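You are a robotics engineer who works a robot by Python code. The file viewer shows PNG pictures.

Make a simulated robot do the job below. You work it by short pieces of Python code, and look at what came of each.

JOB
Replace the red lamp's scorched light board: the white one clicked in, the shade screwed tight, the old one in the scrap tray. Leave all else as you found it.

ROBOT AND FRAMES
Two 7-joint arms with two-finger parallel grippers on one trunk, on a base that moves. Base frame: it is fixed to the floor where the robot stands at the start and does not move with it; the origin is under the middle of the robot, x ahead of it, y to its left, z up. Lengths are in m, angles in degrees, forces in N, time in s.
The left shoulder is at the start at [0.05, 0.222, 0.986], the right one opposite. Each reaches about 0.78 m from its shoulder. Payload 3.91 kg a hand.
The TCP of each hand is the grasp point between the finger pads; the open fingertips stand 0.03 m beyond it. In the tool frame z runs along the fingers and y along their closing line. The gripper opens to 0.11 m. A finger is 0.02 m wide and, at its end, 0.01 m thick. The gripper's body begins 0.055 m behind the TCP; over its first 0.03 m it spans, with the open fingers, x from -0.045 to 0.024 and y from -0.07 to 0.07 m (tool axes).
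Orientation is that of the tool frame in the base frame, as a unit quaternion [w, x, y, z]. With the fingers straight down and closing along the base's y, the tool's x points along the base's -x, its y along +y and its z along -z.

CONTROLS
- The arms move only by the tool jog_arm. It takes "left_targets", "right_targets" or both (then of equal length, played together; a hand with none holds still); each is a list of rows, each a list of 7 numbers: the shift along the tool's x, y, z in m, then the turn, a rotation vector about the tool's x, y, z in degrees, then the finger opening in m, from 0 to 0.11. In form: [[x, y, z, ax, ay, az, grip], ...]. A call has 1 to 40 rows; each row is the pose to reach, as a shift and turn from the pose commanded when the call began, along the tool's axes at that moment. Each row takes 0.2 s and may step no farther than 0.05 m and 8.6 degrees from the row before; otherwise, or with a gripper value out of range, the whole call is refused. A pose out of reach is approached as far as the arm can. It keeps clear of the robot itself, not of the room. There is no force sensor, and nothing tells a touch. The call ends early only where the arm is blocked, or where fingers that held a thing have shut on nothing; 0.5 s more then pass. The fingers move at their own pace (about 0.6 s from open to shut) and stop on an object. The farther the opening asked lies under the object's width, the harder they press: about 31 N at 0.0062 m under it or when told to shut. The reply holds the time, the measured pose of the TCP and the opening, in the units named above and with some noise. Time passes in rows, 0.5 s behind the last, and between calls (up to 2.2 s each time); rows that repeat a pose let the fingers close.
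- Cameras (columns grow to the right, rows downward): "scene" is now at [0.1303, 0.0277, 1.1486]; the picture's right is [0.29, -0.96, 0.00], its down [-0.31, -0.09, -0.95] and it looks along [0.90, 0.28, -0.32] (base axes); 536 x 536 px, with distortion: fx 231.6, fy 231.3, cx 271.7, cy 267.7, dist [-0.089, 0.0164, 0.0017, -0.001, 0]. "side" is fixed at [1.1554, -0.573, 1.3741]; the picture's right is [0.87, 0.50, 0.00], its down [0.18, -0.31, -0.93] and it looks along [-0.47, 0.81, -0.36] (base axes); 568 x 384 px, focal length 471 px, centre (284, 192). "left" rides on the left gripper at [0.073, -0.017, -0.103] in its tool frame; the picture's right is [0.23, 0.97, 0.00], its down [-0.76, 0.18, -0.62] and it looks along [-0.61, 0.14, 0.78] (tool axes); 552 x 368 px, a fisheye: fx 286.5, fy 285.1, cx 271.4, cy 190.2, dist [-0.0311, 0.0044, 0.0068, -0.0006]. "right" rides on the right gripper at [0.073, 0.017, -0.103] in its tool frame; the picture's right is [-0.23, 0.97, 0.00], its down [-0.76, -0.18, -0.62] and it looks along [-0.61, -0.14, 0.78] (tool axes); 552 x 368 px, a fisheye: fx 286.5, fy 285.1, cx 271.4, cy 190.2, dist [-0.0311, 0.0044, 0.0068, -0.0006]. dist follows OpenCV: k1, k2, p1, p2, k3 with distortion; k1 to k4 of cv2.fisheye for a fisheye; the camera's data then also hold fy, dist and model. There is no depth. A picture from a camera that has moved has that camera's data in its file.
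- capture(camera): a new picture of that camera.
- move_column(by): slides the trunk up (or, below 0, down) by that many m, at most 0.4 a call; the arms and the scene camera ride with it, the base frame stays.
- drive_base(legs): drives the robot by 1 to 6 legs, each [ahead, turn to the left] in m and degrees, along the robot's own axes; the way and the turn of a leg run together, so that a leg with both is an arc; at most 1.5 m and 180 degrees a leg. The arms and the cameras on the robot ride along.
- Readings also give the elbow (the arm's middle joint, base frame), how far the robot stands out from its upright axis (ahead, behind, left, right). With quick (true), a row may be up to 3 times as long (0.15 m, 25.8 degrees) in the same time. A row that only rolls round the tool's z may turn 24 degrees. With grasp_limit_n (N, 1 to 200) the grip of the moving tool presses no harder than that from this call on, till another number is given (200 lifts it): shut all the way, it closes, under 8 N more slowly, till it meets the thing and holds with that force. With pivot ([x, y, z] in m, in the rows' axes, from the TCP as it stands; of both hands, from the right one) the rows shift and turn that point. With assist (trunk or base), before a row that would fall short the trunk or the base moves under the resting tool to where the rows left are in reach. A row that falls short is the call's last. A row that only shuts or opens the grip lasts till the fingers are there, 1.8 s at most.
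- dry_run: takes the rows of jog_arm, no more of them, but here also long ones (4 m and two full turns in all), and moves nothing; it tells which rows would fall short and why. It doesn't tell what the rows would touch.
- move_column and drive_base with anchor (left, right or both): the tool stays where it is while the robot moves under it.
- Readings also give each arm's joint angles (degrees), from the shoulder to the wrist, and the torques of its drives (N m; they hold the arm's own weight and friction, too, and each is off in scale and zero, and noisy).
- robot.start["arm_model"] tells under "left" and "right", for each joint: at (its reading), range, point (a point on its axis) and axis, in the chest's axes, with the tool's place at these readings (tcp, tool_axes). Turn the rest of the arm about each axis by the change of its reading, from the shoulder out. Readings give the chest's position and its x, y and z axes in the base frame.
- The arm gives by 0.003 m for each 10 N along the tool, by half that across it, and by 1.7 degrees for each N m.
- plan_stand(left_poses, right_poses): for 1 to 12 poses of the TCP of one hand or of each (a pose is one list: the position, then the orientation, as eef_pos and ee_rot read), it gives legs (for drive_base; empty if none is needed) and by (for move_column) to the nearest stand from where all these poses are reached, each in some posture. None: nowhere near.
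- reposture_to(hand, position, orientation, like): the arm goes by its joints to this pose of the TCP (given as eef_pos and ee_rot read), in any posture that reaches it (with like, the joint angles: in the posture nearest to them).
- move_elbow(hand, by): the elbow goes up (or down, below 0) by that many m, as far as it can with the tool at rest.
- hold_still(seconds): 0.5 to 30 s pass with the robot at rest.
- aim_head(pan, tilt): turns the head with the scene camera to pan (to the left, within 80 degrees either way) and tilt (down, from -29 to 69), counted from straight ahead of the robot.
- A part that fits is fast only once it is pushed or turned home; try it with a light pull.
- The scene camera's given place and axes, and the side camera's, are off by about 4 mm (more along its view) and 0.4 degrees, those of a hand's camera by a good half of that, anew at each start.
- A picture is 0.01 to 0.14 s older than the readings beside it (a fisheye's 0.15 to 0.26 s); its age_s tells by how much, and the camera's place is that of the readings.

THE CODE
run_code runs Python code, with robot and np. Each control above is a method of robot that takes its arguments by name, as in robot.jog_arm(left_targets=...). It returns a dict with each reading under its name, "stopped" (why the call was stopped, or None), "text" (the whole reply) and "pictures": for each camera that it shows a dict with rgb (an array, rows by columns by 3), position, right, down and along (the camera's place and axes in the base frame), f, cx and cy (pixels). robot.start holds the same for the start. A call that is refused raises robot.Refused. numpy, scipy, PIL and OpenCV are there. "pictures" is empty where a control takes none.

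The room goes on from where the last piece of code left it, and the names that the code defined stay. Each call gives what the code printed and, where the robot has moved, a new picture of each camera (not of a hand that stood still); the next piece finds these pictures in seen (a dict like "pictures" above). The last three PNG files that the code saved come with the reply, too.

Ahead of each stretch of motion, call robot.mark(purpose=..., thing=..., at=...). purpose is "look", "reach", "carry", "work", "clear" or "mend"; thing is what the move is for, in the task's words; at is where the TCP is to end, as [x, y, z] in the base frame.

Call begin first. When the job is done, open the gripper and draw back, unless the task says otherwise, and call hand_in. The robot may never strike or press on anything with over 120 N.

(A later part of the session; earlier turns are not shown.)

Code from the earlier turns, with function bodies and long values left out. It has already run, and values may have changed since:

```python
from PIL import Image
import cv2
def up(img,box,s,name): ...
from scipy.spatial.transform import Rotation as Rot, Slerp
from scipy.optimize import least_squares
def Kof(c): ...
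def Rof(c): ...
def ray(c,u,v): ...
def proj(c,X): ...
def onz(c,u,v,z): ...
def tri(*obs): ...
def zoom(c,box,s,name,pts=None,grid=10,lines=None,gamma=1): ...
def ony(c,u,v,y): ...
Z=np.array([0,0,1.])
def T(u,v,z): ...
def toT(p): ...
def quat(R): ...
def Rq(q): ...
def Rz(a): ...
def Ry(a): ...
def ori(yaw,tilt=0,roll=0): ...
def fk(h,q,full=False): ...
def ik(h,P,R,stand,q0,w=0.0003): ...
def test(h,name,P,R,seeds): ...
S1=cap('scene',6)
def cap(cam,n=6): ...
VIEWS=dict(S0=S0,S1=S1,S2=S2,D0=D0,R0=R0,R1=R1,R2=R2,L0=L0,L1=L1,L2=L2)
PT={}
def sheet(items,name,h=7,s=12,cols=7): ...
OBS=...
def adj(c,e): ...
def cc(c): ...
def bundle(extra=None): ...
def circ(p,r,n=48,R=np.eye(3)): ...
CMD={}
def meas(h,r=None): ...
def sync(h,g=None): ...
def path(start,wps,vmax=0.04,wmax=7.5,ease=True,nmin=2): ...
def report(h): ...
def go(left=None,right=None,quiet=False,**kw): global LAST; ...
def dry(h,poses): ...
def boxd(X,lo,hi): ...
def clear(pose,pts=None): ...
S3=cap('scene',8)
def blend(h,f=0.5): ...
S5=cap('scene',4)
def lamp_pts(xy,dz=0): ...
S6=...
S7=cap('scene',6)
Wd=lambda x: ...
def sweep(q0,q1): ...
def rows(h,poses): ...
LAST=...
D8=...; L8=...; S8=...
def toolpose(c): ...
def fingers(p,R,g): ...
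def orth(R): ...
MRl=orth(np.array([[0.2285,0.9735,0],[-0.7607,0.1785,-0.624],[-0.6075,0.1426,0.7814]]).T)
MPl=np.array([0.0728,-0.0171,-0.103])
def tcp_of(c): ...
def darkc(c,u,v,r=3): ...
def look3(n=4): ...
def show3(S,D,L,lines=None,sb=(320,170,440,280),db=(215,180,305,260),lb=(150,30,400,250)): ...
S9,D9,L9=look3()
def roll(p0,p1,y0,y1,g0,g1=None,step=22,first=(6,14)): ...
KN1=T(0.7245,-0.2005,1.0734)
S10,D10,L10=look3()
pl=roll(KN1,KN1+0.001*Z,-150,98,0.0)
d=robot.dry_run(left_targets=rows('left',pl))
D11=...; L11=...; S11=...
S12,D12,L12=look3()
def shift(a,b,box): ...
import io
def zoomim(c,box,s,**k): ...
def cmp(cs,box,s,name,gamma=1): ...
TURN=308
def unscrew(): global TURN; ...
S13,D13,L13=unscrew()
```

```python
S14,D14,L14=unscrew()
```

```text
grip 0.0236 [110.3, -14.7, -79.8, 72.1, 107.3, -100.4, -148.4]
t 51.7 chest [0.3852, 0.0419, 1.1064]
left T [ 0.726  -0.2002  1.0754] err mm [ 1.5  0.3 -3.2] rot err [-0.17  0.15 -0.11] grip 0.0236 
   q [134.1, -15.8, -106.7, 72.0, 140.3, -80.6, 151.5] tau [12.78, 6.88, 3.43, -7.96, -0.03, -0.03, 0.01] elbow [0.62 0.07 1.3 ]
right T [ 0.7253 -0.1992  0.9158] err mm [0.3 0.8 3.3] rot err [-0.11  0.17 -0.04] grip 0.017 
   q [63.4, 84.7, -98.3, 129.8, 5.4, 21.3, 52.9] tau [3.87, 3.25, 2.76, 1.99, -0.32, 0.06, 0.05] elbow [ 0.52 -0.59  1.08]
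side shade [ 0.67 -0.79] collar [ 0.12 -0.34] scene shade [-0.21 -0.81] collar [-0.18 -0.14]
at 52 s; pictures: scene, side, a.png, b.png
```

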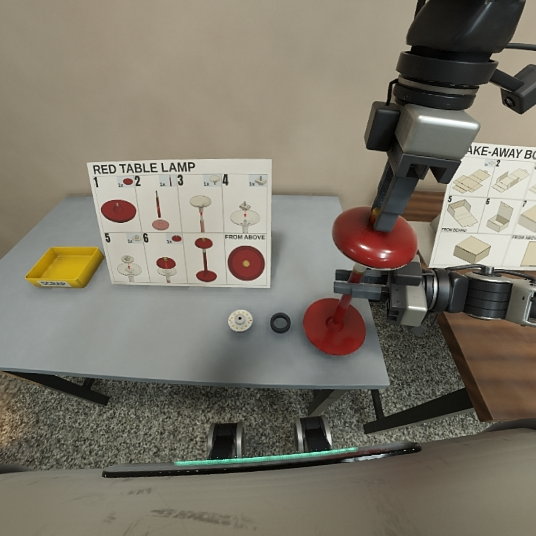

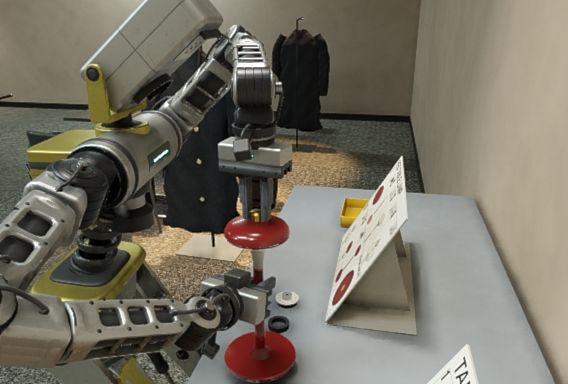

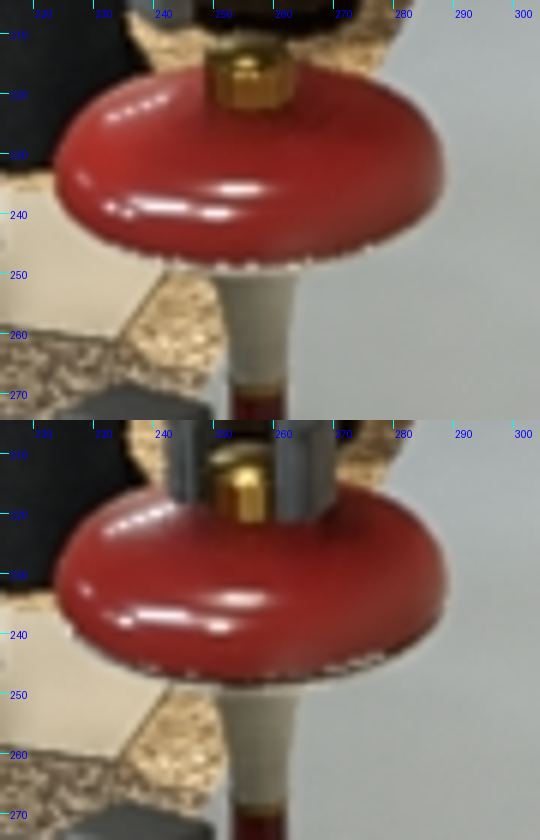

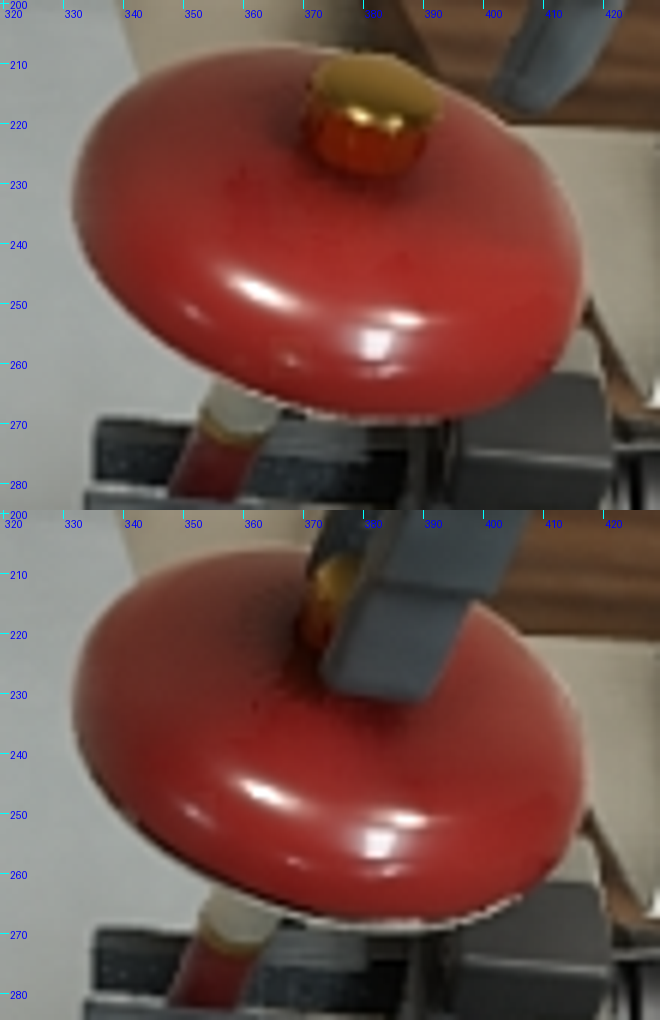

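```python
def unscrew(pitch=0.0006):
    global TURN
    p=KN1+Z*(TURN/360*pitch-0.0002)
    pl=[(p,ori(98),0.036)]+roll(p,p,98,-222,0.036,step=23.5,first=(10,))+[(p,ori(-222),0.0)]
    go(left=pl,quiet=True)
    if LAST['stopped']: return
    print('grip',LAST['left_gripper_width'],LAST['left_joint angles'],LAST['left_eef_pos'])
    go(left=roll(p,p+0.0045*Z,-222,98,0.0,step=23,first=(8,16))); report('right'); TURN+=320
    S,D,L=look3(3)
    print(TURN,'side shade',shift(D8,D,(272,220,292,244)),'collar',shift(D8,D,(250,260,266,274)),'scene shade',shift(S8,S,(327,208,350,250)),'collar',shift(S8,S,(349,268,364,278)))
    cmp([D8,D],(215,205,305,275),6,'a.png'); cmp([S8,S],(320,200,430,285),6,'b.png')
    return S,D,L
S15,D15,L15=unscrew()
```

```text
grip 0.0239 [109.9, -14.6, -79.5, 72.4, 107.0, -100.7, -155.0] [0.7506, 0.0326, 1.0749]
t 59.3 chest [0.385, 0.0419, 1.107]
left T [ 0.7256 -0.2     1.0801] err mm [1.1 0.5 0.8] rot err [-0.24 -0.1  -0.19] grip 0.0239 
   q [134.3, -15.9, -106.5, 71.5, 140.3, -81.3, 151.5] tau [10.92, 5.45, 3.09, -5.41, 0.14, 0.02, -0.03] elbow [0.62 0.07 1.3 ]
right T [ 0.725  -0.1994  0.9156] err mm [-0.   0.6  3.1] rot err [0.06 0.11 0.04] grip 0.017 
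   q [63.1, 84.6, -98.3, 129.6, 6.0, 21.6, 52.1] tau [4.12, 3.54, 3.47, 2.33, -0.13, 0.12, 0.11] elbow [ 0.52 -0.59  1.08]
1254 side shade [ 1.39 -1.83] collar [0.03 0.  ] scene shade [-0.6  -1.65] collar [-0.04  0.43]
at 59 s; pictures: scene, left, side, a.png, b.png
```

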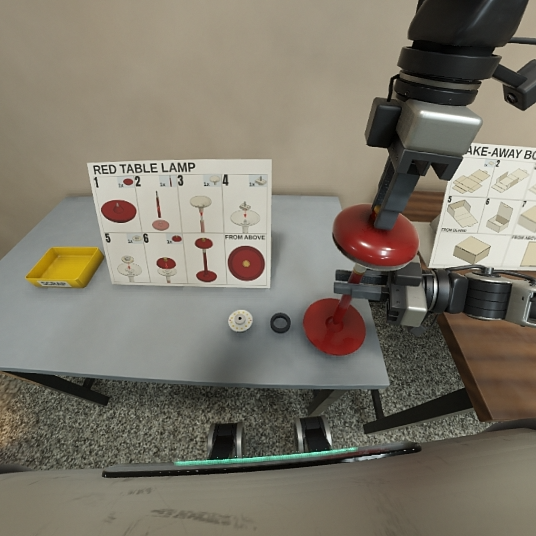

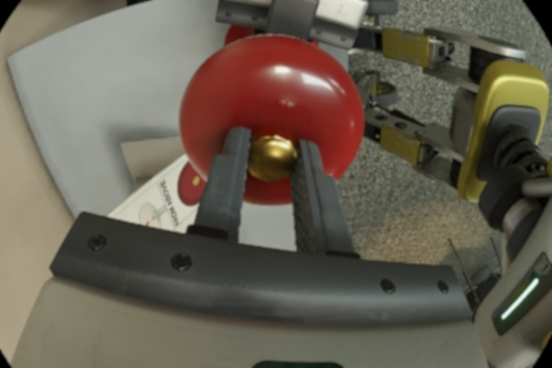

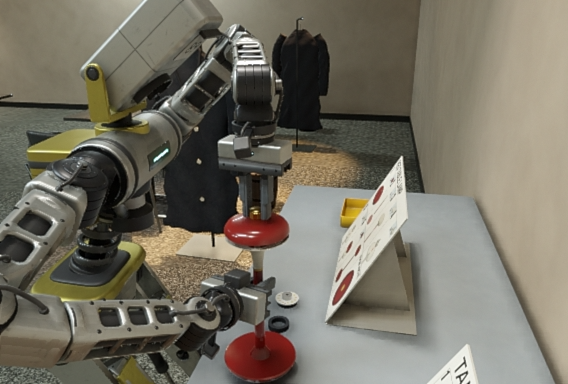

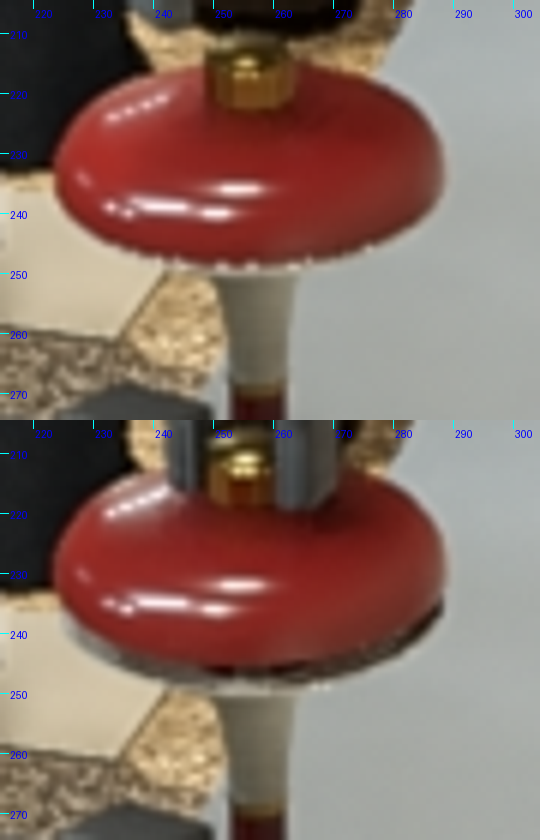

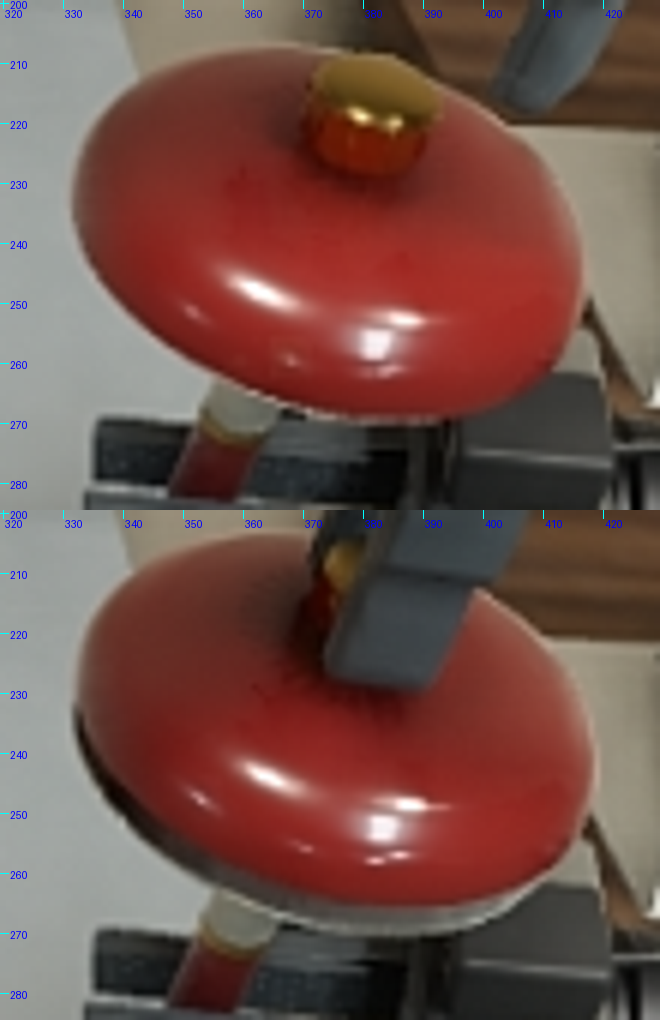

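```python
SH_FREE=CMD['left'][0].copy()
SP=T(0.715,0.15,0.80)
robot.mark(purpose='carry',thing='shade',at=[float(x) for x in SP])
up=np.array([KN1[0],KN1[1],1.118])
pl=path(CMD['left'],[(up,ori(98),0),(T(0.7245,-0.15,1.13),ori(92),0),(T(0.722,-0.06,1.115),ori(80),0),(T(0.718,0.07,0.99),ori(60),0)],vmax=0.03)
print([tuple(toT(x[0]).round(3)) for x in pl[:6]])
d=robot.dry_run(left_targets=rows('left',pl)); print(d['text'])
if d['text'].startswith('every row'):
    go(left=pl)
    S16,D16,L16=look3(8); R16=cap('right',6)
    zoom(D16,(215,205,305,275),12,'a.png'); zoom(S16,(320,200,430,285),10,'b.png'); Image.fromarray(R16['rgb']).resize((1104,736),Image.BICUBIC).save('c.png')
```

```text
[(np.float64(0.724), np.float64(-0.2), np.float64(1.091)), (np.float64(0.724), np.float64(-0.2), np.float64(1.114)), (np.float64(0.724), np.float64(-0.178), np.float64(1.127)), (np.float64(0.724), np.float64(-0.148), np.float64(1.13)), (np.float64(0.724), np.float64(-0.118), np.float64(1.128)), (np.float64(0.723), np.float64(-0.088), np.float64(1.122))]
every row is in reach
t 62.5 chest [0.3851, 0.0423, 1.1057]
left T [0.7176 0.0698 0.9895] err mm [-0.4 -0.2 -0.5] rot err [ 0.06 -0.1   0.1 ] grip 0.0239 
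   q [126.3, 35.7, -115.1, 119.8, 114.7, -74.7, 110.7] tau [11.16, -0.79, 4.07, -3.55, 0.17, -0.17, -0.03] elbow [0.6  0.33 1.25]
at 62 s; pictures: scene, left, side, a.png, b.png, c.png
```

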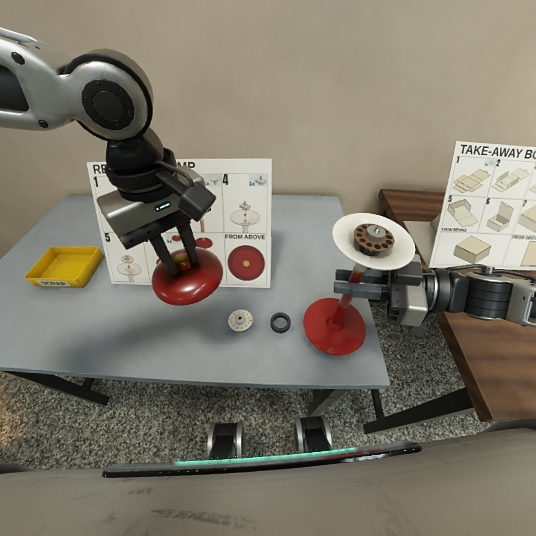

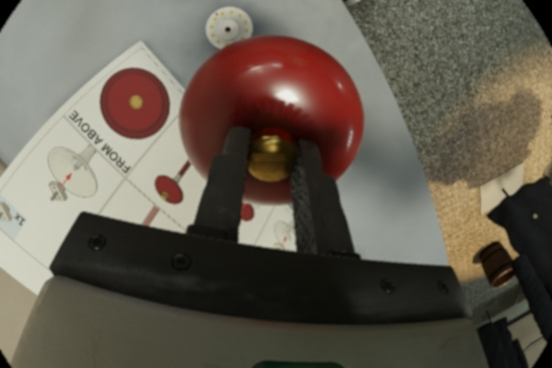

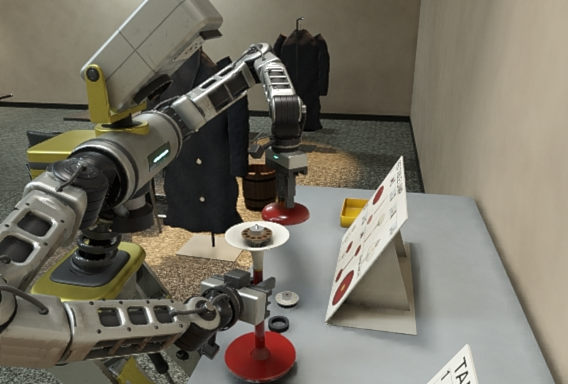

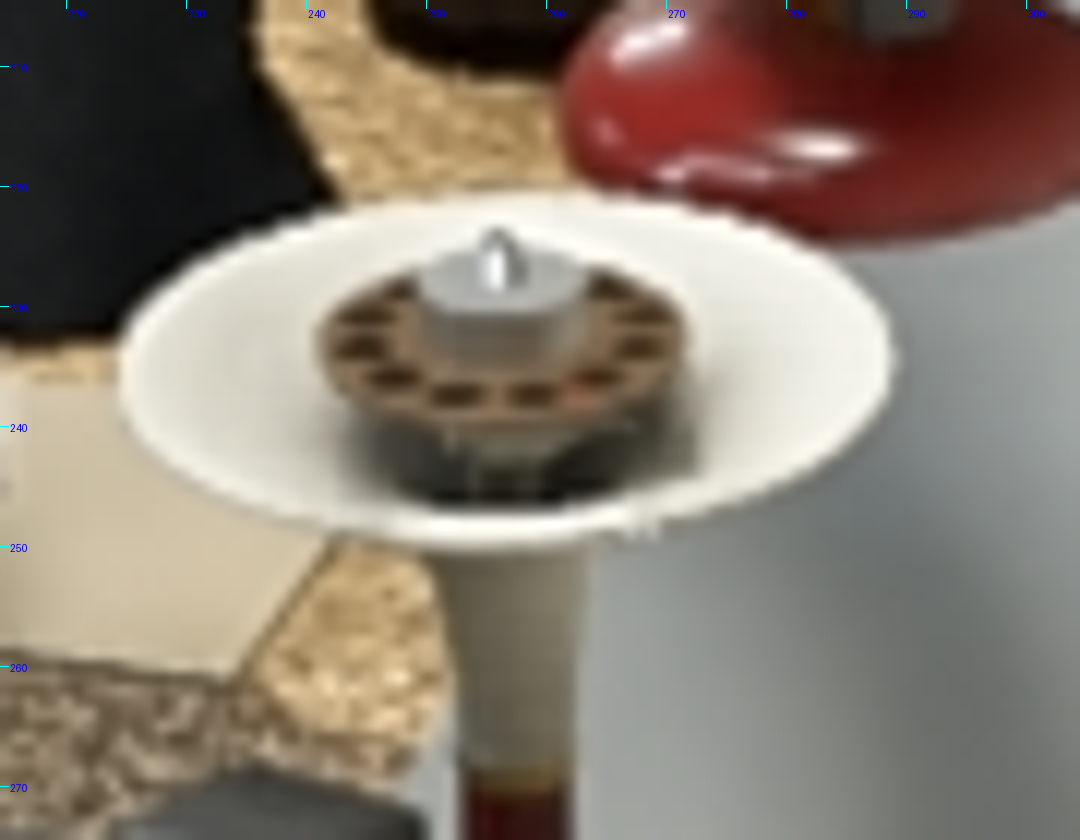

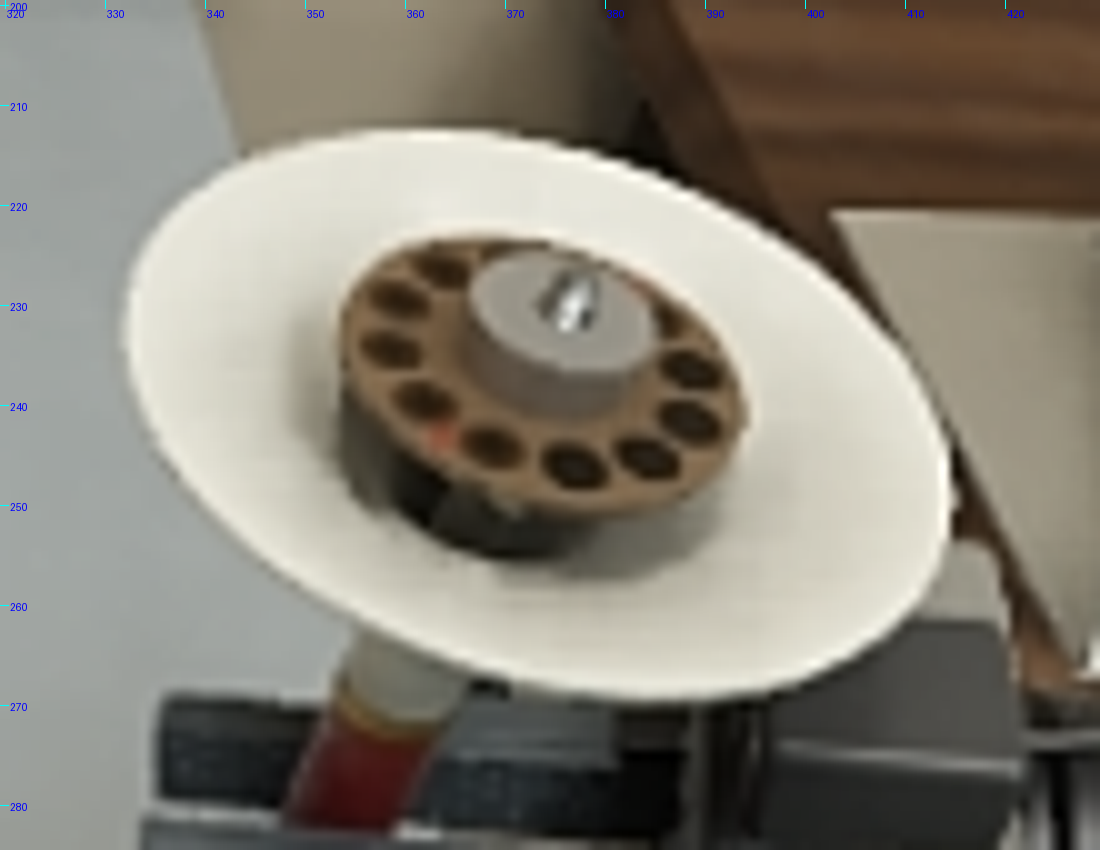

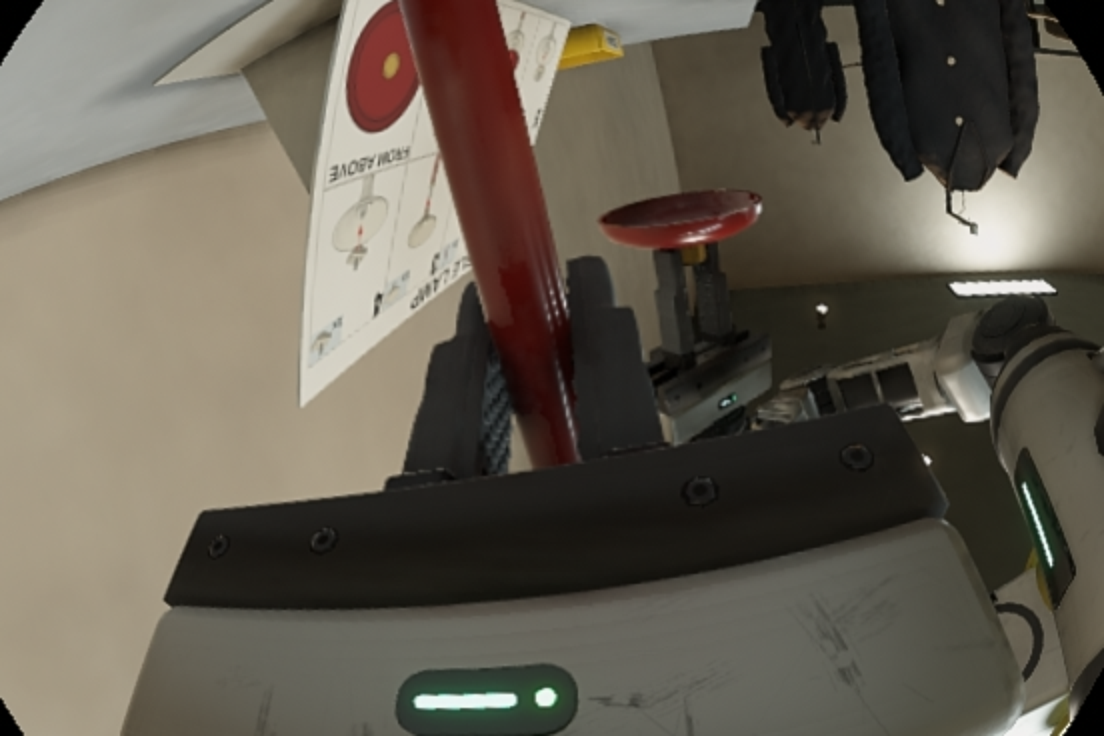

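```python
from scipy.ndimage import map_coordinates, gaussian_filter
def edgepts(c,cen,r,angs,w=2.5,sign=0,ch=None,R=np.eye(3),thr=4):
    g=c['rgb'].astype(float); g=g.mean(2) if ch is None else g@np.array(ch,float); g=gaussian_filter(g,0.5)
    k=cc(c); out=[]
    for a in np.radians(angs):
        f=lambda a,rr:proj(k,cen+R@np.array([rr*np.cos(a),rr*np.sin(a),0]))[0]
        p=f(a,r); t=f(a+.01,r)-f(a-.01,r); n=np.array([t[1],-t[0]]); n/=np.linalg.norm(n)
        if n@(f(a,r*1.05)-p)<0: n=-n
        s=np.arange(-w,w+.01,0.1); v=map_coordinates(g,[p[1]+s*n[1],p[0]+s*n[0]],order=3,mode='nearest'); d=np.gradient(v,s)
        d=np.abs(d) if sign==0 else d*sign; i=d.argmax()
        if 1<i<len(s)-2 and d[i]>thr: out.append(p+s[i]*n)
    return np.array(out)
def fitcirc(data,cen,r,fix=()):
    x0=np.r_[cen,r]*1000; free=[i for i in range(4) if i not in fix]
    rays=[(cc(c),[ray(cc(c),u,v) for u,v in P],P) for c,P in data]
    def res(y):
        x=x0.copy(); x[free]=y; x/=1000; out=[]
        for k,rs,P in rays:
            L=proj(k,circ(x[:3],x[3],360)); t=np.gradient(L,axis=0); t/=np.linalg.norm(t,axis=1)[:,None]
            for p in P:
                i=np.argmin(((L-p)**2).sum(1)); out.append(t[i,0]*(p-L[i])[1]-t[i,1]*(p-L[i])[0])
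        return np.array(out)
    s=least_squares(res,x0[free],loss='soft_l1',f_scale=0.3,diff_step=1e-5); x=x0.copy(); x[free]=s.x
    return x[:3]/1000,x[3]/1000,float(np.median(np.abs(s.fun)))
def autofit(cs,cen,r,angs=None,fix=(),it=2,**k):
    for i in range(it):
        data=[(c,edgepts(c,cen,r,np.arange(0,360,8) if angs is None else angs[j],**k)) for j,c in enumerate(cs)]
        cen,r,e=fitcirc(data,cen,r,fix)
    return cen,r,e
AX=T(0.7246,-0.2014,0)
cup=autofit([S16,D16],AX+1.013*Z,0.055,sign=-1); print('cup',toT(cup[0]),cup[1:])
disc=autofit([S16,D16],AX+1.018*Z,0.026,sign=1,thr=15); print('disc',toT(disc[0]),disc[1:])
print('hub',toT(tri((cc(S16),375.8,230.5),(cc(D16),256.4,227.6))[0]))
print('stud top',toT(tri((cc(S16),377.0,227.3),(cc(D16),256.1,224.2))[0]))
PT['tfr']=T(0.595,-0.297,0.74); PT['foot']=T(1.024,-0.056,0.742); PT['tbr']=T(1.245,-0.297,0.74)
VIEWS.update(R16=R16,L11=L11,L16=L16)
items=[]
for p,ks in (('tfr',['S0','S1','S2','S3','R0','R1','L1']),('tbr',['S0','S1','S2','S3','R2','R3','L11'])):
    for k in ks: items.append((p+' '+k,VIEWS[k],*proj(cc(VIEWS[k]),PT[p])[0]))
sheet(items,'a.png')
```

```text
cup [ 0.725  -0.2029  1.0156] (np.float64(0.05546814549528025), 0.14801051626669445)
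disc [ 0.7247 -0.2029  1.02  ] (np.float64(0.02573526026280295), 0.4719500274591405)
hub [ 0.7249 -0.2028  1.0279]
stud top [ 0.7243 -0.2021  1.0339]
at 62 s; pictures: a.png
```

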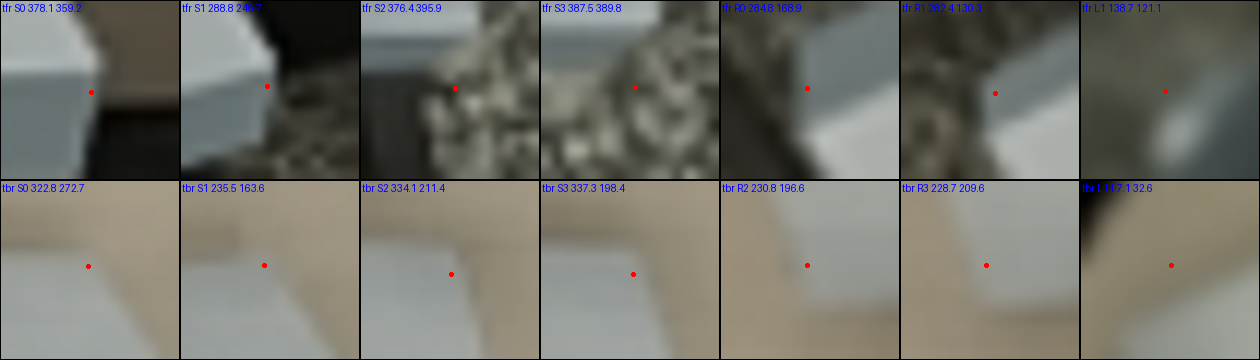

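```python
s1=proj(cc(S1),PT['tfr'])[0]+[1.0,-1.75]
o1=dict(S0=(379.1,357.4),S1=tuple(s1),S2=(378.65,391.6),S3=(389.6,384.8),R0=(284.05,172.7),R1=(281.4,134.05))
o2=dict(S0=(322.8,271.45),S1=(234.8,162.85),S2=(334.1,209.3),S3=(337.2,196.2),R2=(230.9,200.0),R3=(228.4,213.2))
for o in (o1,o2):
    X,e=tri(*[(cc(VIEWS[k]),)+uv for k,uv in o.items()]); print(toT(X),e)
OBS['tfr']=o1; OBS['tbr']=o2
VIEWS.update(S16=S16,D16=D16)
for k in ('S16','L16'):
    pr=proj(cc(VIEWS[k]),PT['hole'])[0]; OBS['hole'][k]=darkc(VIEWS[k],*pr); print(k,pr,np.round(OBS['hole'][k],2))
bundle()
print([toT(c['position']) for c in (S3,S5,S6,S7,S8,S9,S10,S11,S12,S13,S14,S15,S16)])
print([np.round(darkc(c,239.4,317.7),2) for c in (S3,S5,S6,S7,S8,S9,S10,S11,S12,S13,S14,S15,S16)])
p,R=CMD['left'][:2]
zoom(R16,(290,80,400,190),8,'a.png',lines=[proj(cc(R16),l) for l in fingers(p,R,0.0239)+[circ(p-0.058*Z,0.055)]])
zoom(L16,(195,0,265,60),14,'b.png')
```

```text
[ 0.6046 -0.305   0.737 ] [0.0005, 0.0004, 0.0004, 0.0004, 0.0008, 0.0007]
[ 1.2577 -0.2989  0.7409] [0.0014, 0.0032, 0.0002, 0.0004, 0.0004, 0.0019]
S16 [239.3163 317.6675] [239.48 317.54]
L16 [226.1127  26.7483] [227.44  29.08]
rms px 0.1759160371614259
scene [-0.69  0.05 -4.8   0.05 -0.07 -0.12]
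side [ 0.1   0.34 -5.6  -0.29  0.02  0.25]
left [-0.23 -1.59  1.65 -0.02  0.18  0.11]
right [ 0.03 -0.35 -3.8   0.07  0.23  0.06]
hole [0.6967 0.2326 0.7618] [0.7345 0.0059 0.7618]
cbr [0.808  0.2017 0.7437] [ 0.8308 -0.0578  0.7437]
cbl [0.6763 0.601  0.7451] [0.8289 0.3625 0.7451]
ctr [0.9521 0.2489 1.0041] [ 0.9824 -0.0575  1.0041]
ctl [0.8199 0.6484 1.0051] [0.9801 0.3633 1.0051]
knobc [1.0859 0.2933 1.0476] [ 1.1234 -0.0566  1.0476]
kt8 [0.7515 0.0328 1.0545] [ 0.7249 -0.201   1.0545]
tfr [ 0.6692 -0.1025  0.7371] [ 0.6048 -0.3042  0.7371]
tbr [1.2875 0.105  0.7417] [ 1.2569 -0.298   0.7417]
[array([ 0.4964, -0.073 ,  1.2204]), array([ 0.4963, -0.0727,  1.2205]), array([ 0.4968, -0.073 ,  1.2204]), array([ 0.4967, -0.0729,  1.2205]), array([ 0.4963, -0.073 ,  1.2202]), array([ 0.4963, -0.0728,  1.2207]), array([ 0.4963, -0.0729,  1.221 ]), array([ 0.4965, -0.0729,  1.22  ]), array([ 0.4967, -0.0729,  1.22  ]), array([ 0.4968, -0.073 ,  1.2196]), array([ 0.4966, -0.0729,  1.2204]), array([ 0.4964, -0.0729,  1.2211]), array([ 0.4964, -0.0729,  1.2197])]
[array([239.38, 317.76]), array([239.47, 317.77]), array([239.48, 317.82]), array([239.48, 317.82]), array([239.47, 317.73]), array([239.46, 317.82]), array([239.47, 317.81]), array([239.43, 317.71]), array([239.49, 317.73]), array([239.26, 317.57]), array([239.46, 317.83]), array([239.5 , 317.89]), array([239.48, 317.54])]
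at 62 s; pictures: a.png, b.png
```

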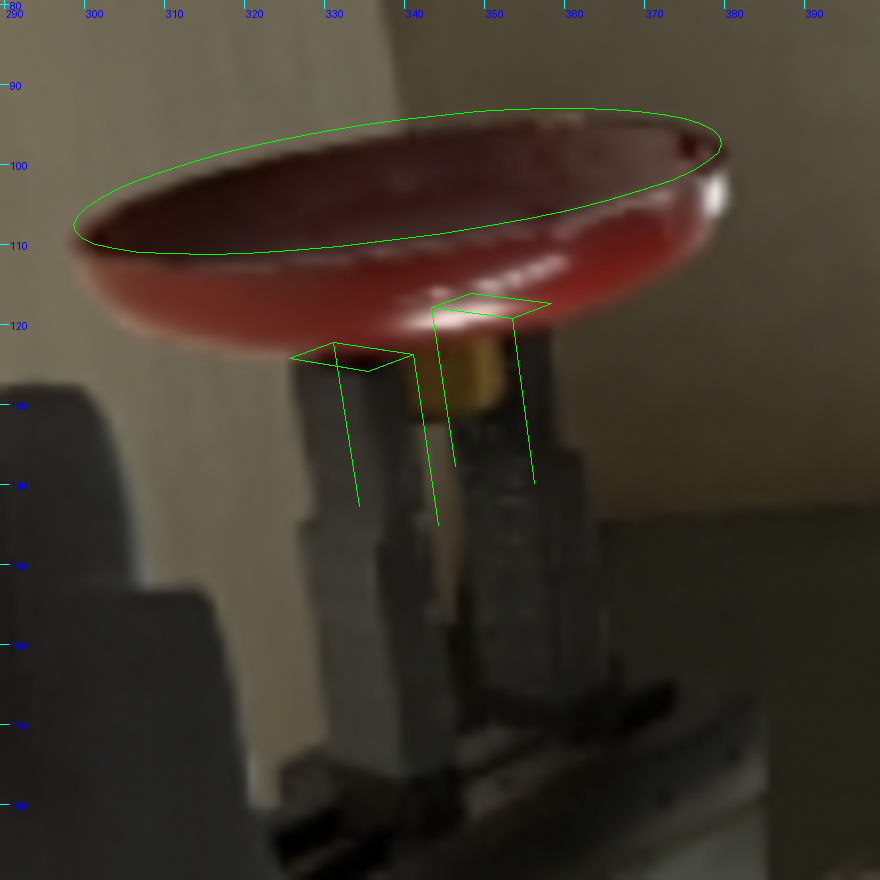

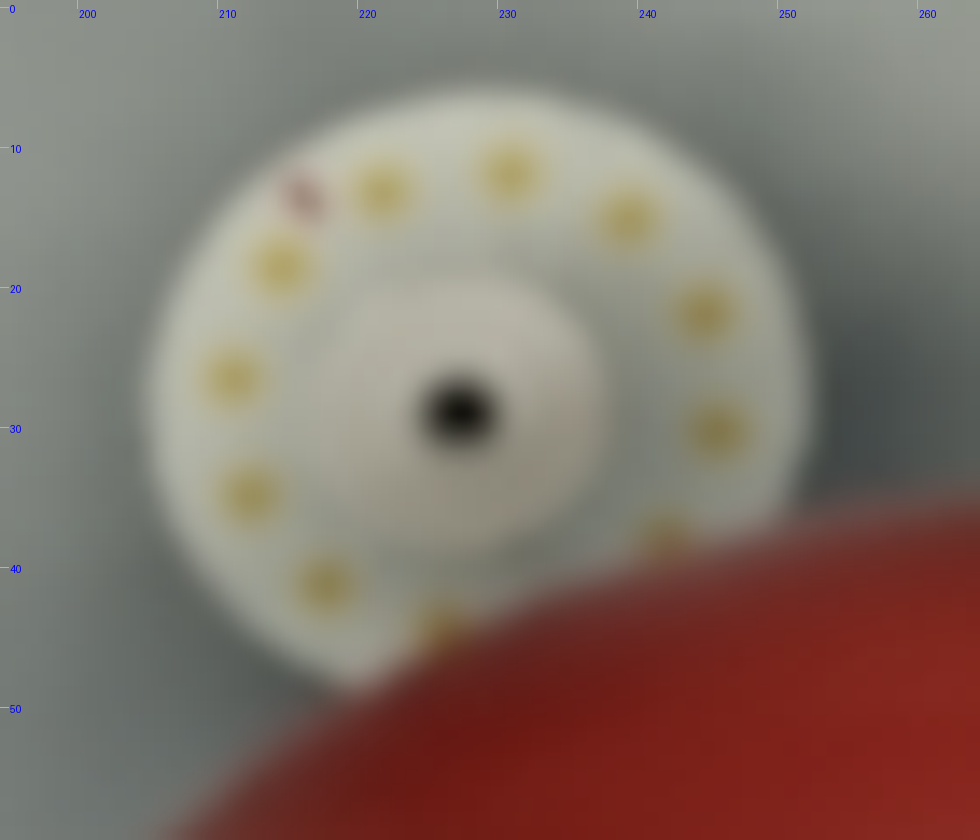

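```python
cup=autofit([S16,D16],AX+1.015*Z,0.055,sign=-1); print('cup',toT(cup[0]),cup[1:])
ang=lambda d:np.degrees(np.arctan2(d[1],d[0]))
m1=onz(cc(S16),363.7,243,1.020); m2=onz(cc(D16),262.3,237.3,1.020); print('old mark',ang(m1-cup[0]),ang(m2-cup[0]))
m=onz(cc(L16),216.2,13.6,0.754); c0=onz(cc(L16),228.4,28.3,0.754); print('new mark',ang(m-c0),np.linalg.norm(m-c0))
SP=T(0.715,0.15,0.793)
go(left=path(CMD['left'],[(T(0.715,0.14,0.87),ori(45),0),(SP+0.012*Z,ori(40),0)],vmax=0.035)+[(SP+0.005*Z,ori(40),0),(SP,ori(40),0)])
```

```text
cup [ 0.7251 -0.2024  1.0155] (np.float64(0.05552650027957799), 0.15454335577788578)
old mark 150.05180014549987 -33.55331107281133
new mark -72.11316187532343 0.023402310788424554
t 64.6 chest [0.3839, 0.0425, 1.1076]
left T [0.7147 0.15   0.7962] err mm [-0.3 -0.   3.2] rot err [ 0.    0.   -0.13] grip 0.0239 
   q [98.0, 47.5, -125.4, 119.3, 79.7, -61.7, 89.3] tau [8.02, -0.58, 3.42, -0.09, -0.12, 0.55, -0.12] elbow [0.6  0.37 1.13]
at 65 s; pictures: scene, left, side
```

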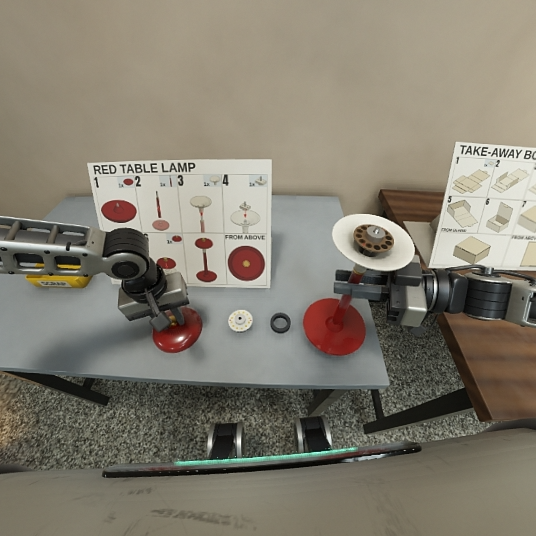

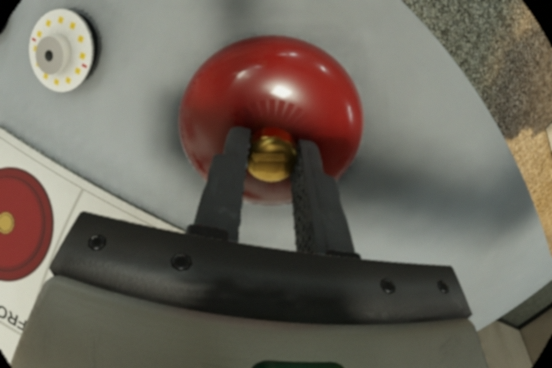

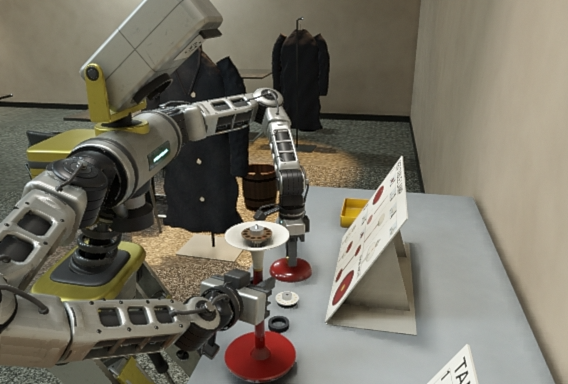

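```python
S17,D17,L17=look3(6); VIEWS.update(L17=L17); SH_CONTACT=meas('left')[0].copy()
robot.mark(purpose='clear',thing='shade',at=[float(x) for x in SP+0.04*Z])
go(left=[(SP+0.002*Z,ori(40),0.042)],quiet=True)
OB=T(0.7248,-0.2018,1.0512)
robot.mark(purpose='reach',thing='scorched light board',at=[float(x) for x in OB])
pl=path(CMD['left'],[(SP+0.04*Z,ori(38),0.042),(T(0.718,0.04,1.01),ori(5),0.042),(T(0.722,-0.10,1.10),ori(-22),0.042),(OB+0.03*Z,ori(-32),0.042)])
LAMPP=np.vstack([circ(AX+z*Z,r,24) for r,z in [(0.055,1.015),(0.026,1.02),(0.012,1.028),(0.002,1.034)]])
print([round(float(clear(x,LAMPP)),3) for x in pl])
d=robot.dry_run(left_targets=rows('left',pl)); print(d['text'])
if d['text'].startswith('every row'):
    go(left=pl)
    S18,D18,L18=look3(8)
    c=cup[0].copy(); c[2]=0
    ML=[circ(c+1.0155*Z,0.0555),circ(c+1.020*Z,0.026),circ(c+1.028*Z,0.012)]
    show3(S18,D18,L18,ML+fingers(*CMD['left']))
```

```text
[0.234, 0.227, 0.213, 0.196, 0.174, 0.146, 0.123, 0.109, 0.096, 0.074, 0.06, 0.055, 0.035, 0.023, 0.017]
every row is in reach
t 68.7 chest [0.3845, 0.0426, 1.1057]
left T [ 0.7262 -0.2016  1.0818] err mm [1.4 0.2 0.6] rot err [-0.08  0.14  0.05] grip 0.0418 
   q [120.6, -14.2, -90.4, 70.8, 120.5, -92.4, 29.9] tau [10.73, 3.84, 3.85, -3.92, -0.03, -0.22, -0.06] elbow [0.66 0.08 1.25]
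at 69 s; pictures: scene, left, side, a.png, b.png, c.png
```

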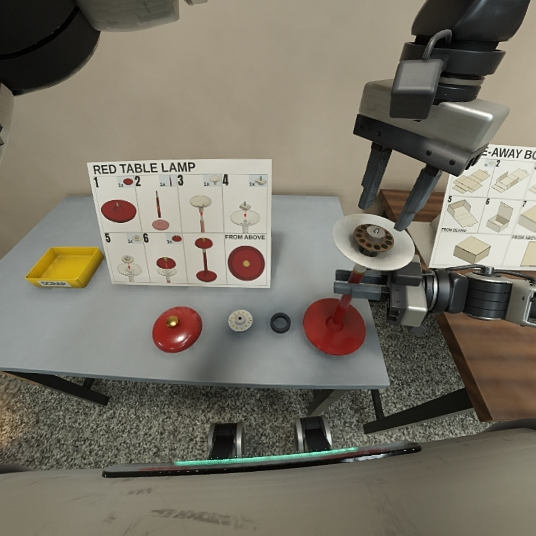

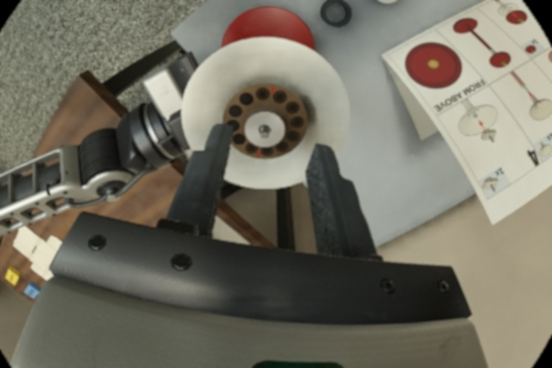

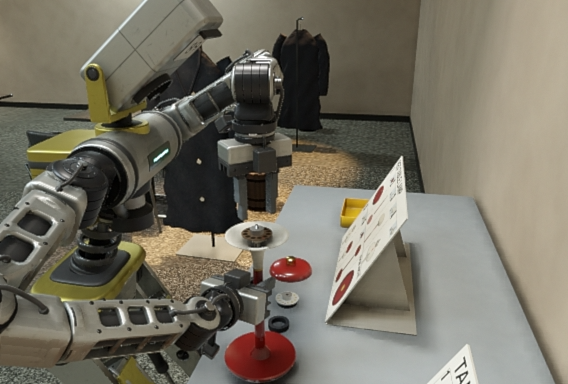

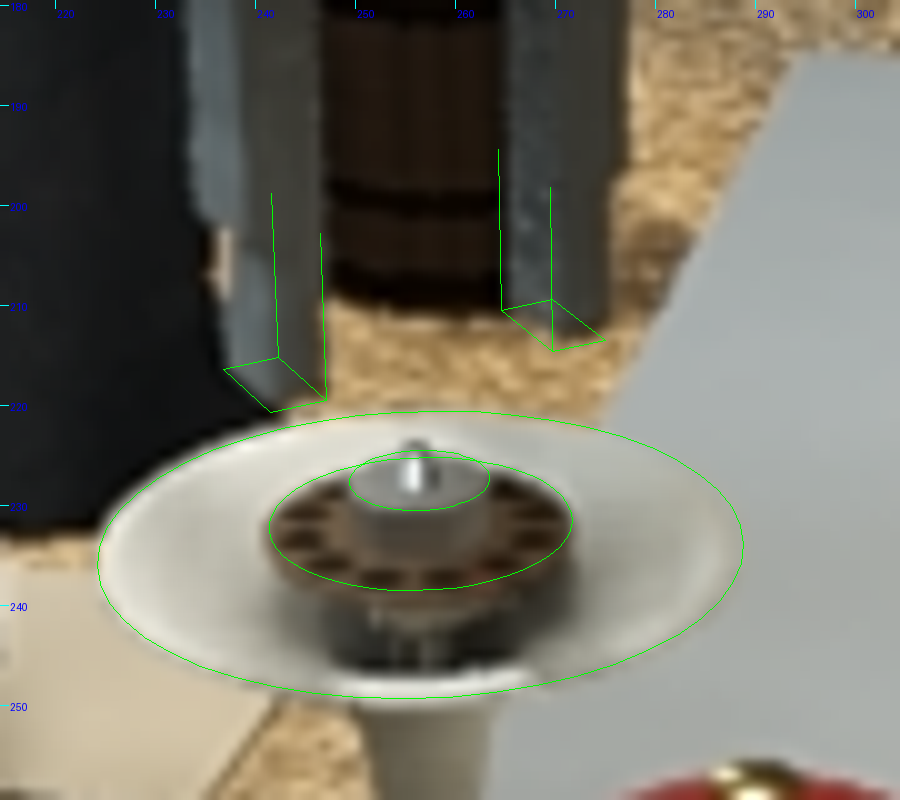

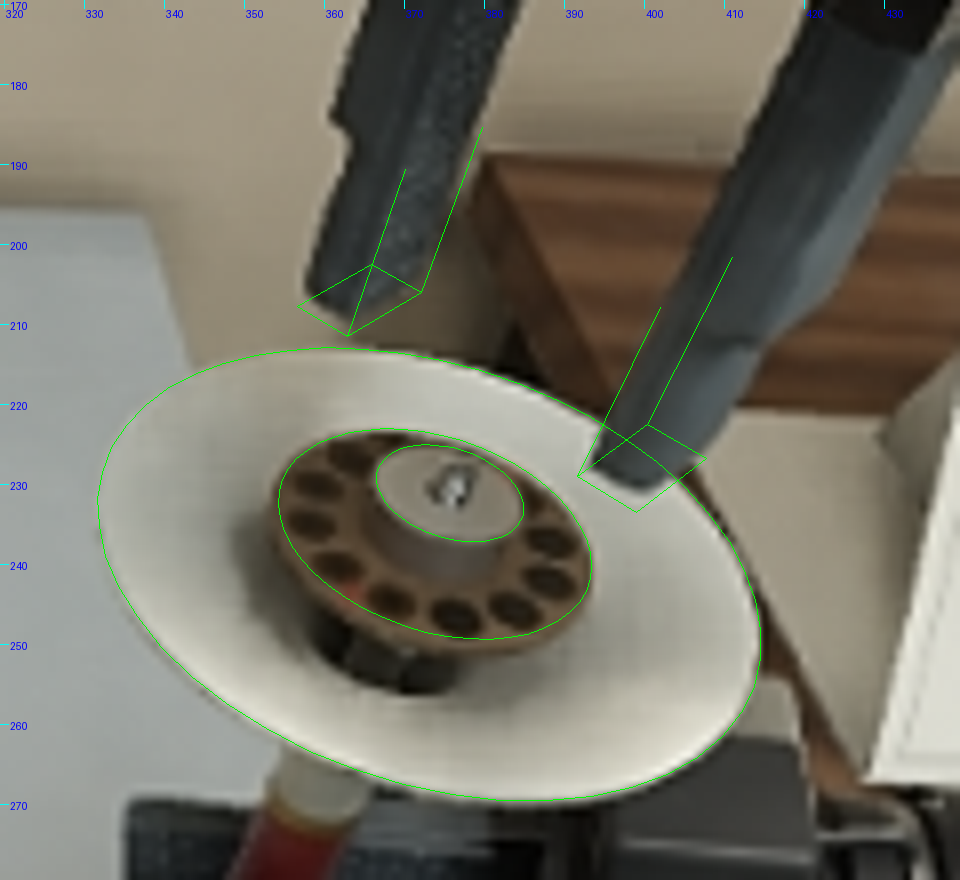

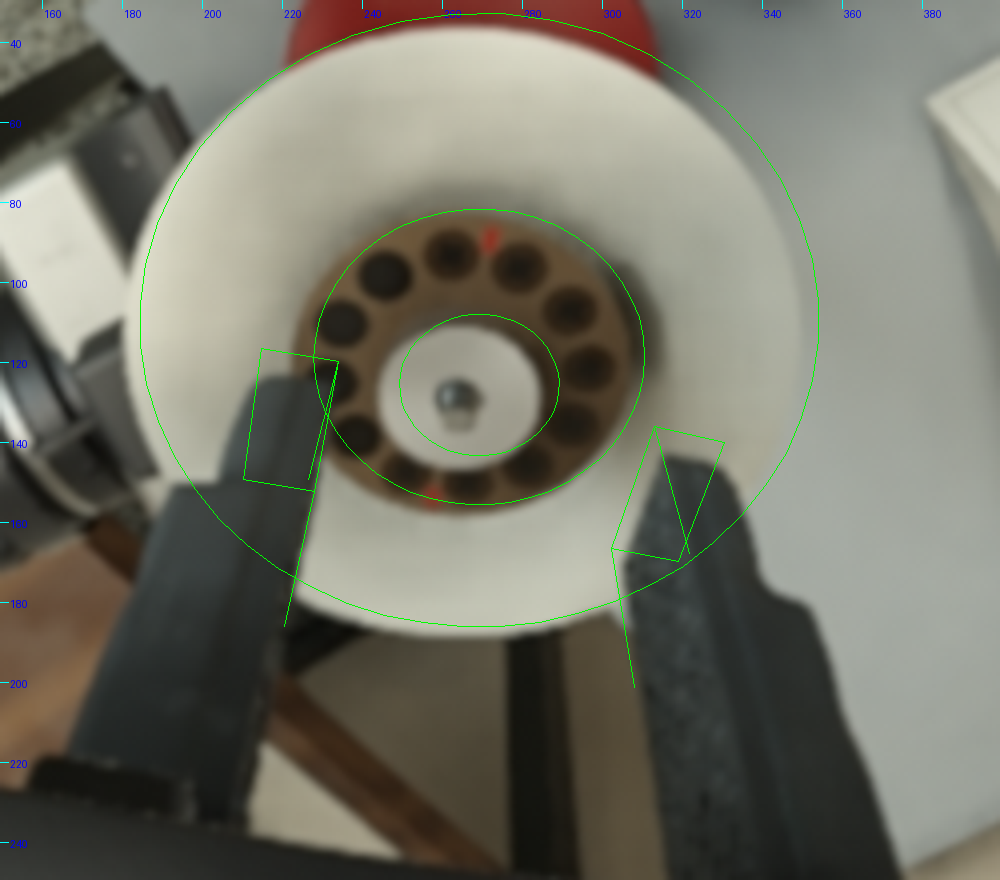

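```python
for i in range(3):
    r_=robot.capture(camera='left'); c=r_['pictures']['left']; print(r_['taken'],c['age_s'],c['position'],shift(L18,c,(235,85,300,150)))
print(toT(tcp_of(L18)[0]),Rot.from_matrix(CMD['left'][1].T@tcp_of(L18)[1]).as_rotvec(degrees=True))
def toolcam(c):
    d=dict(c); d['position']=MPl.copy(); d['right'],d['down'],d['along']=MRl.T; return d
for n,L in (('L9',L9),('L10',L10),('L11',L11),('L13',L13),('L15',L15),('L17',L17)):
    angs=list(range(-80,81,8))
    print(n,autofit([toolcam(L)],np.array([0,0,0.055]),0.0553,angs=[angs+[176,180,184]],fix=(3,),w=5,ch=[1,-1,0],sign=-1,it=3))
print('L8',autofit([toolcam(L8)],np.array([0,0,0.082]),0.0553,angs=[angs+[176,180,184]],fix=(3,),w=5,ch=[1,-1,0],sign=-1,it=3))
print('L18 cup',autofit([toolcam(L18)],np.array([-0.003,-0.002,0.066]),0.0555,angs=[angs+list(range(168,200,4))],fix=(3,),w=4,sign=-1,it=3))
print('L18 hub',autofit([toolcam(L18)],np.array([-0.003,-0.002,0.0535]),0.012,fix=(2,),w=4,sign=-1,it=3))
I=np.eye(3)
zoom(L11,(160,20,380,250),4,'a.png',lines=[proj(cc(toolcam(L11)),l) for l in fingers(np.zeros(3),I,0.0245)+[circ([0,0,0.056],0.055),circ([0,0,0.019],0.0122)]])
zoom(L18,(160,20,380,250),4,'b.png',lines=[proj(cc(toolcam(L11)),l) for l in fingers(np.zeros(3),I,0.0418)+[circ([0,0,0.066],0.0555),circ([0,0,0.0535],0.012)]])
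```

```text
0.248 [0.6815 0.0562 1.1865] [0. 0.]
 0.248 [0.6815 0.0562 1.1865] [0. 0.]
 0.248 [0.6815 0.0562 1.1865] [0.01 0.  ]
[ 0.7253 -0.2017  1.0834] [-0.1449  0.1507  0.1318]
L9 (array([ 0.    , -0.0002,  0.0477]), np.float64(0.0553), 0.7660861010209491)
L10 (array([-0.0006,  0.0001,  0.048 ]), np.float64(0.0553), 0.9428698246972324)
L11 (array([0.0003, 0.0002, 0.0495]), np.float64(0.0553), 0.7012356958402313)
L13 (array([-0.0004,  0.0001,  0.0491]), np.float64(0.0553), 0.8174947724566718)
L15 (array([ 0.0003, -0.    ,  0.0479]), np.float64(0.0553), 0.7700673367541715)
L17 (array([ 0.    , -0.0001,  0.0511]), np.float64(0.0553), 0.4233930230988984)
L8 (array([-0.0016,  0.0015,  0.0758]), np.float64(0.0553), 0.38835819704588076)
L18 cup (array([-0.0033, -0.0033,  0.0673]), np.float64(0.0555), 0.1586952029939711)
L18 hub (array([-0.0025, -0.0034,  0.0535]), np.float64(0.012199701965979009), 0.09363411593495095)
at 69 s; pictures: a.png, b.png
```

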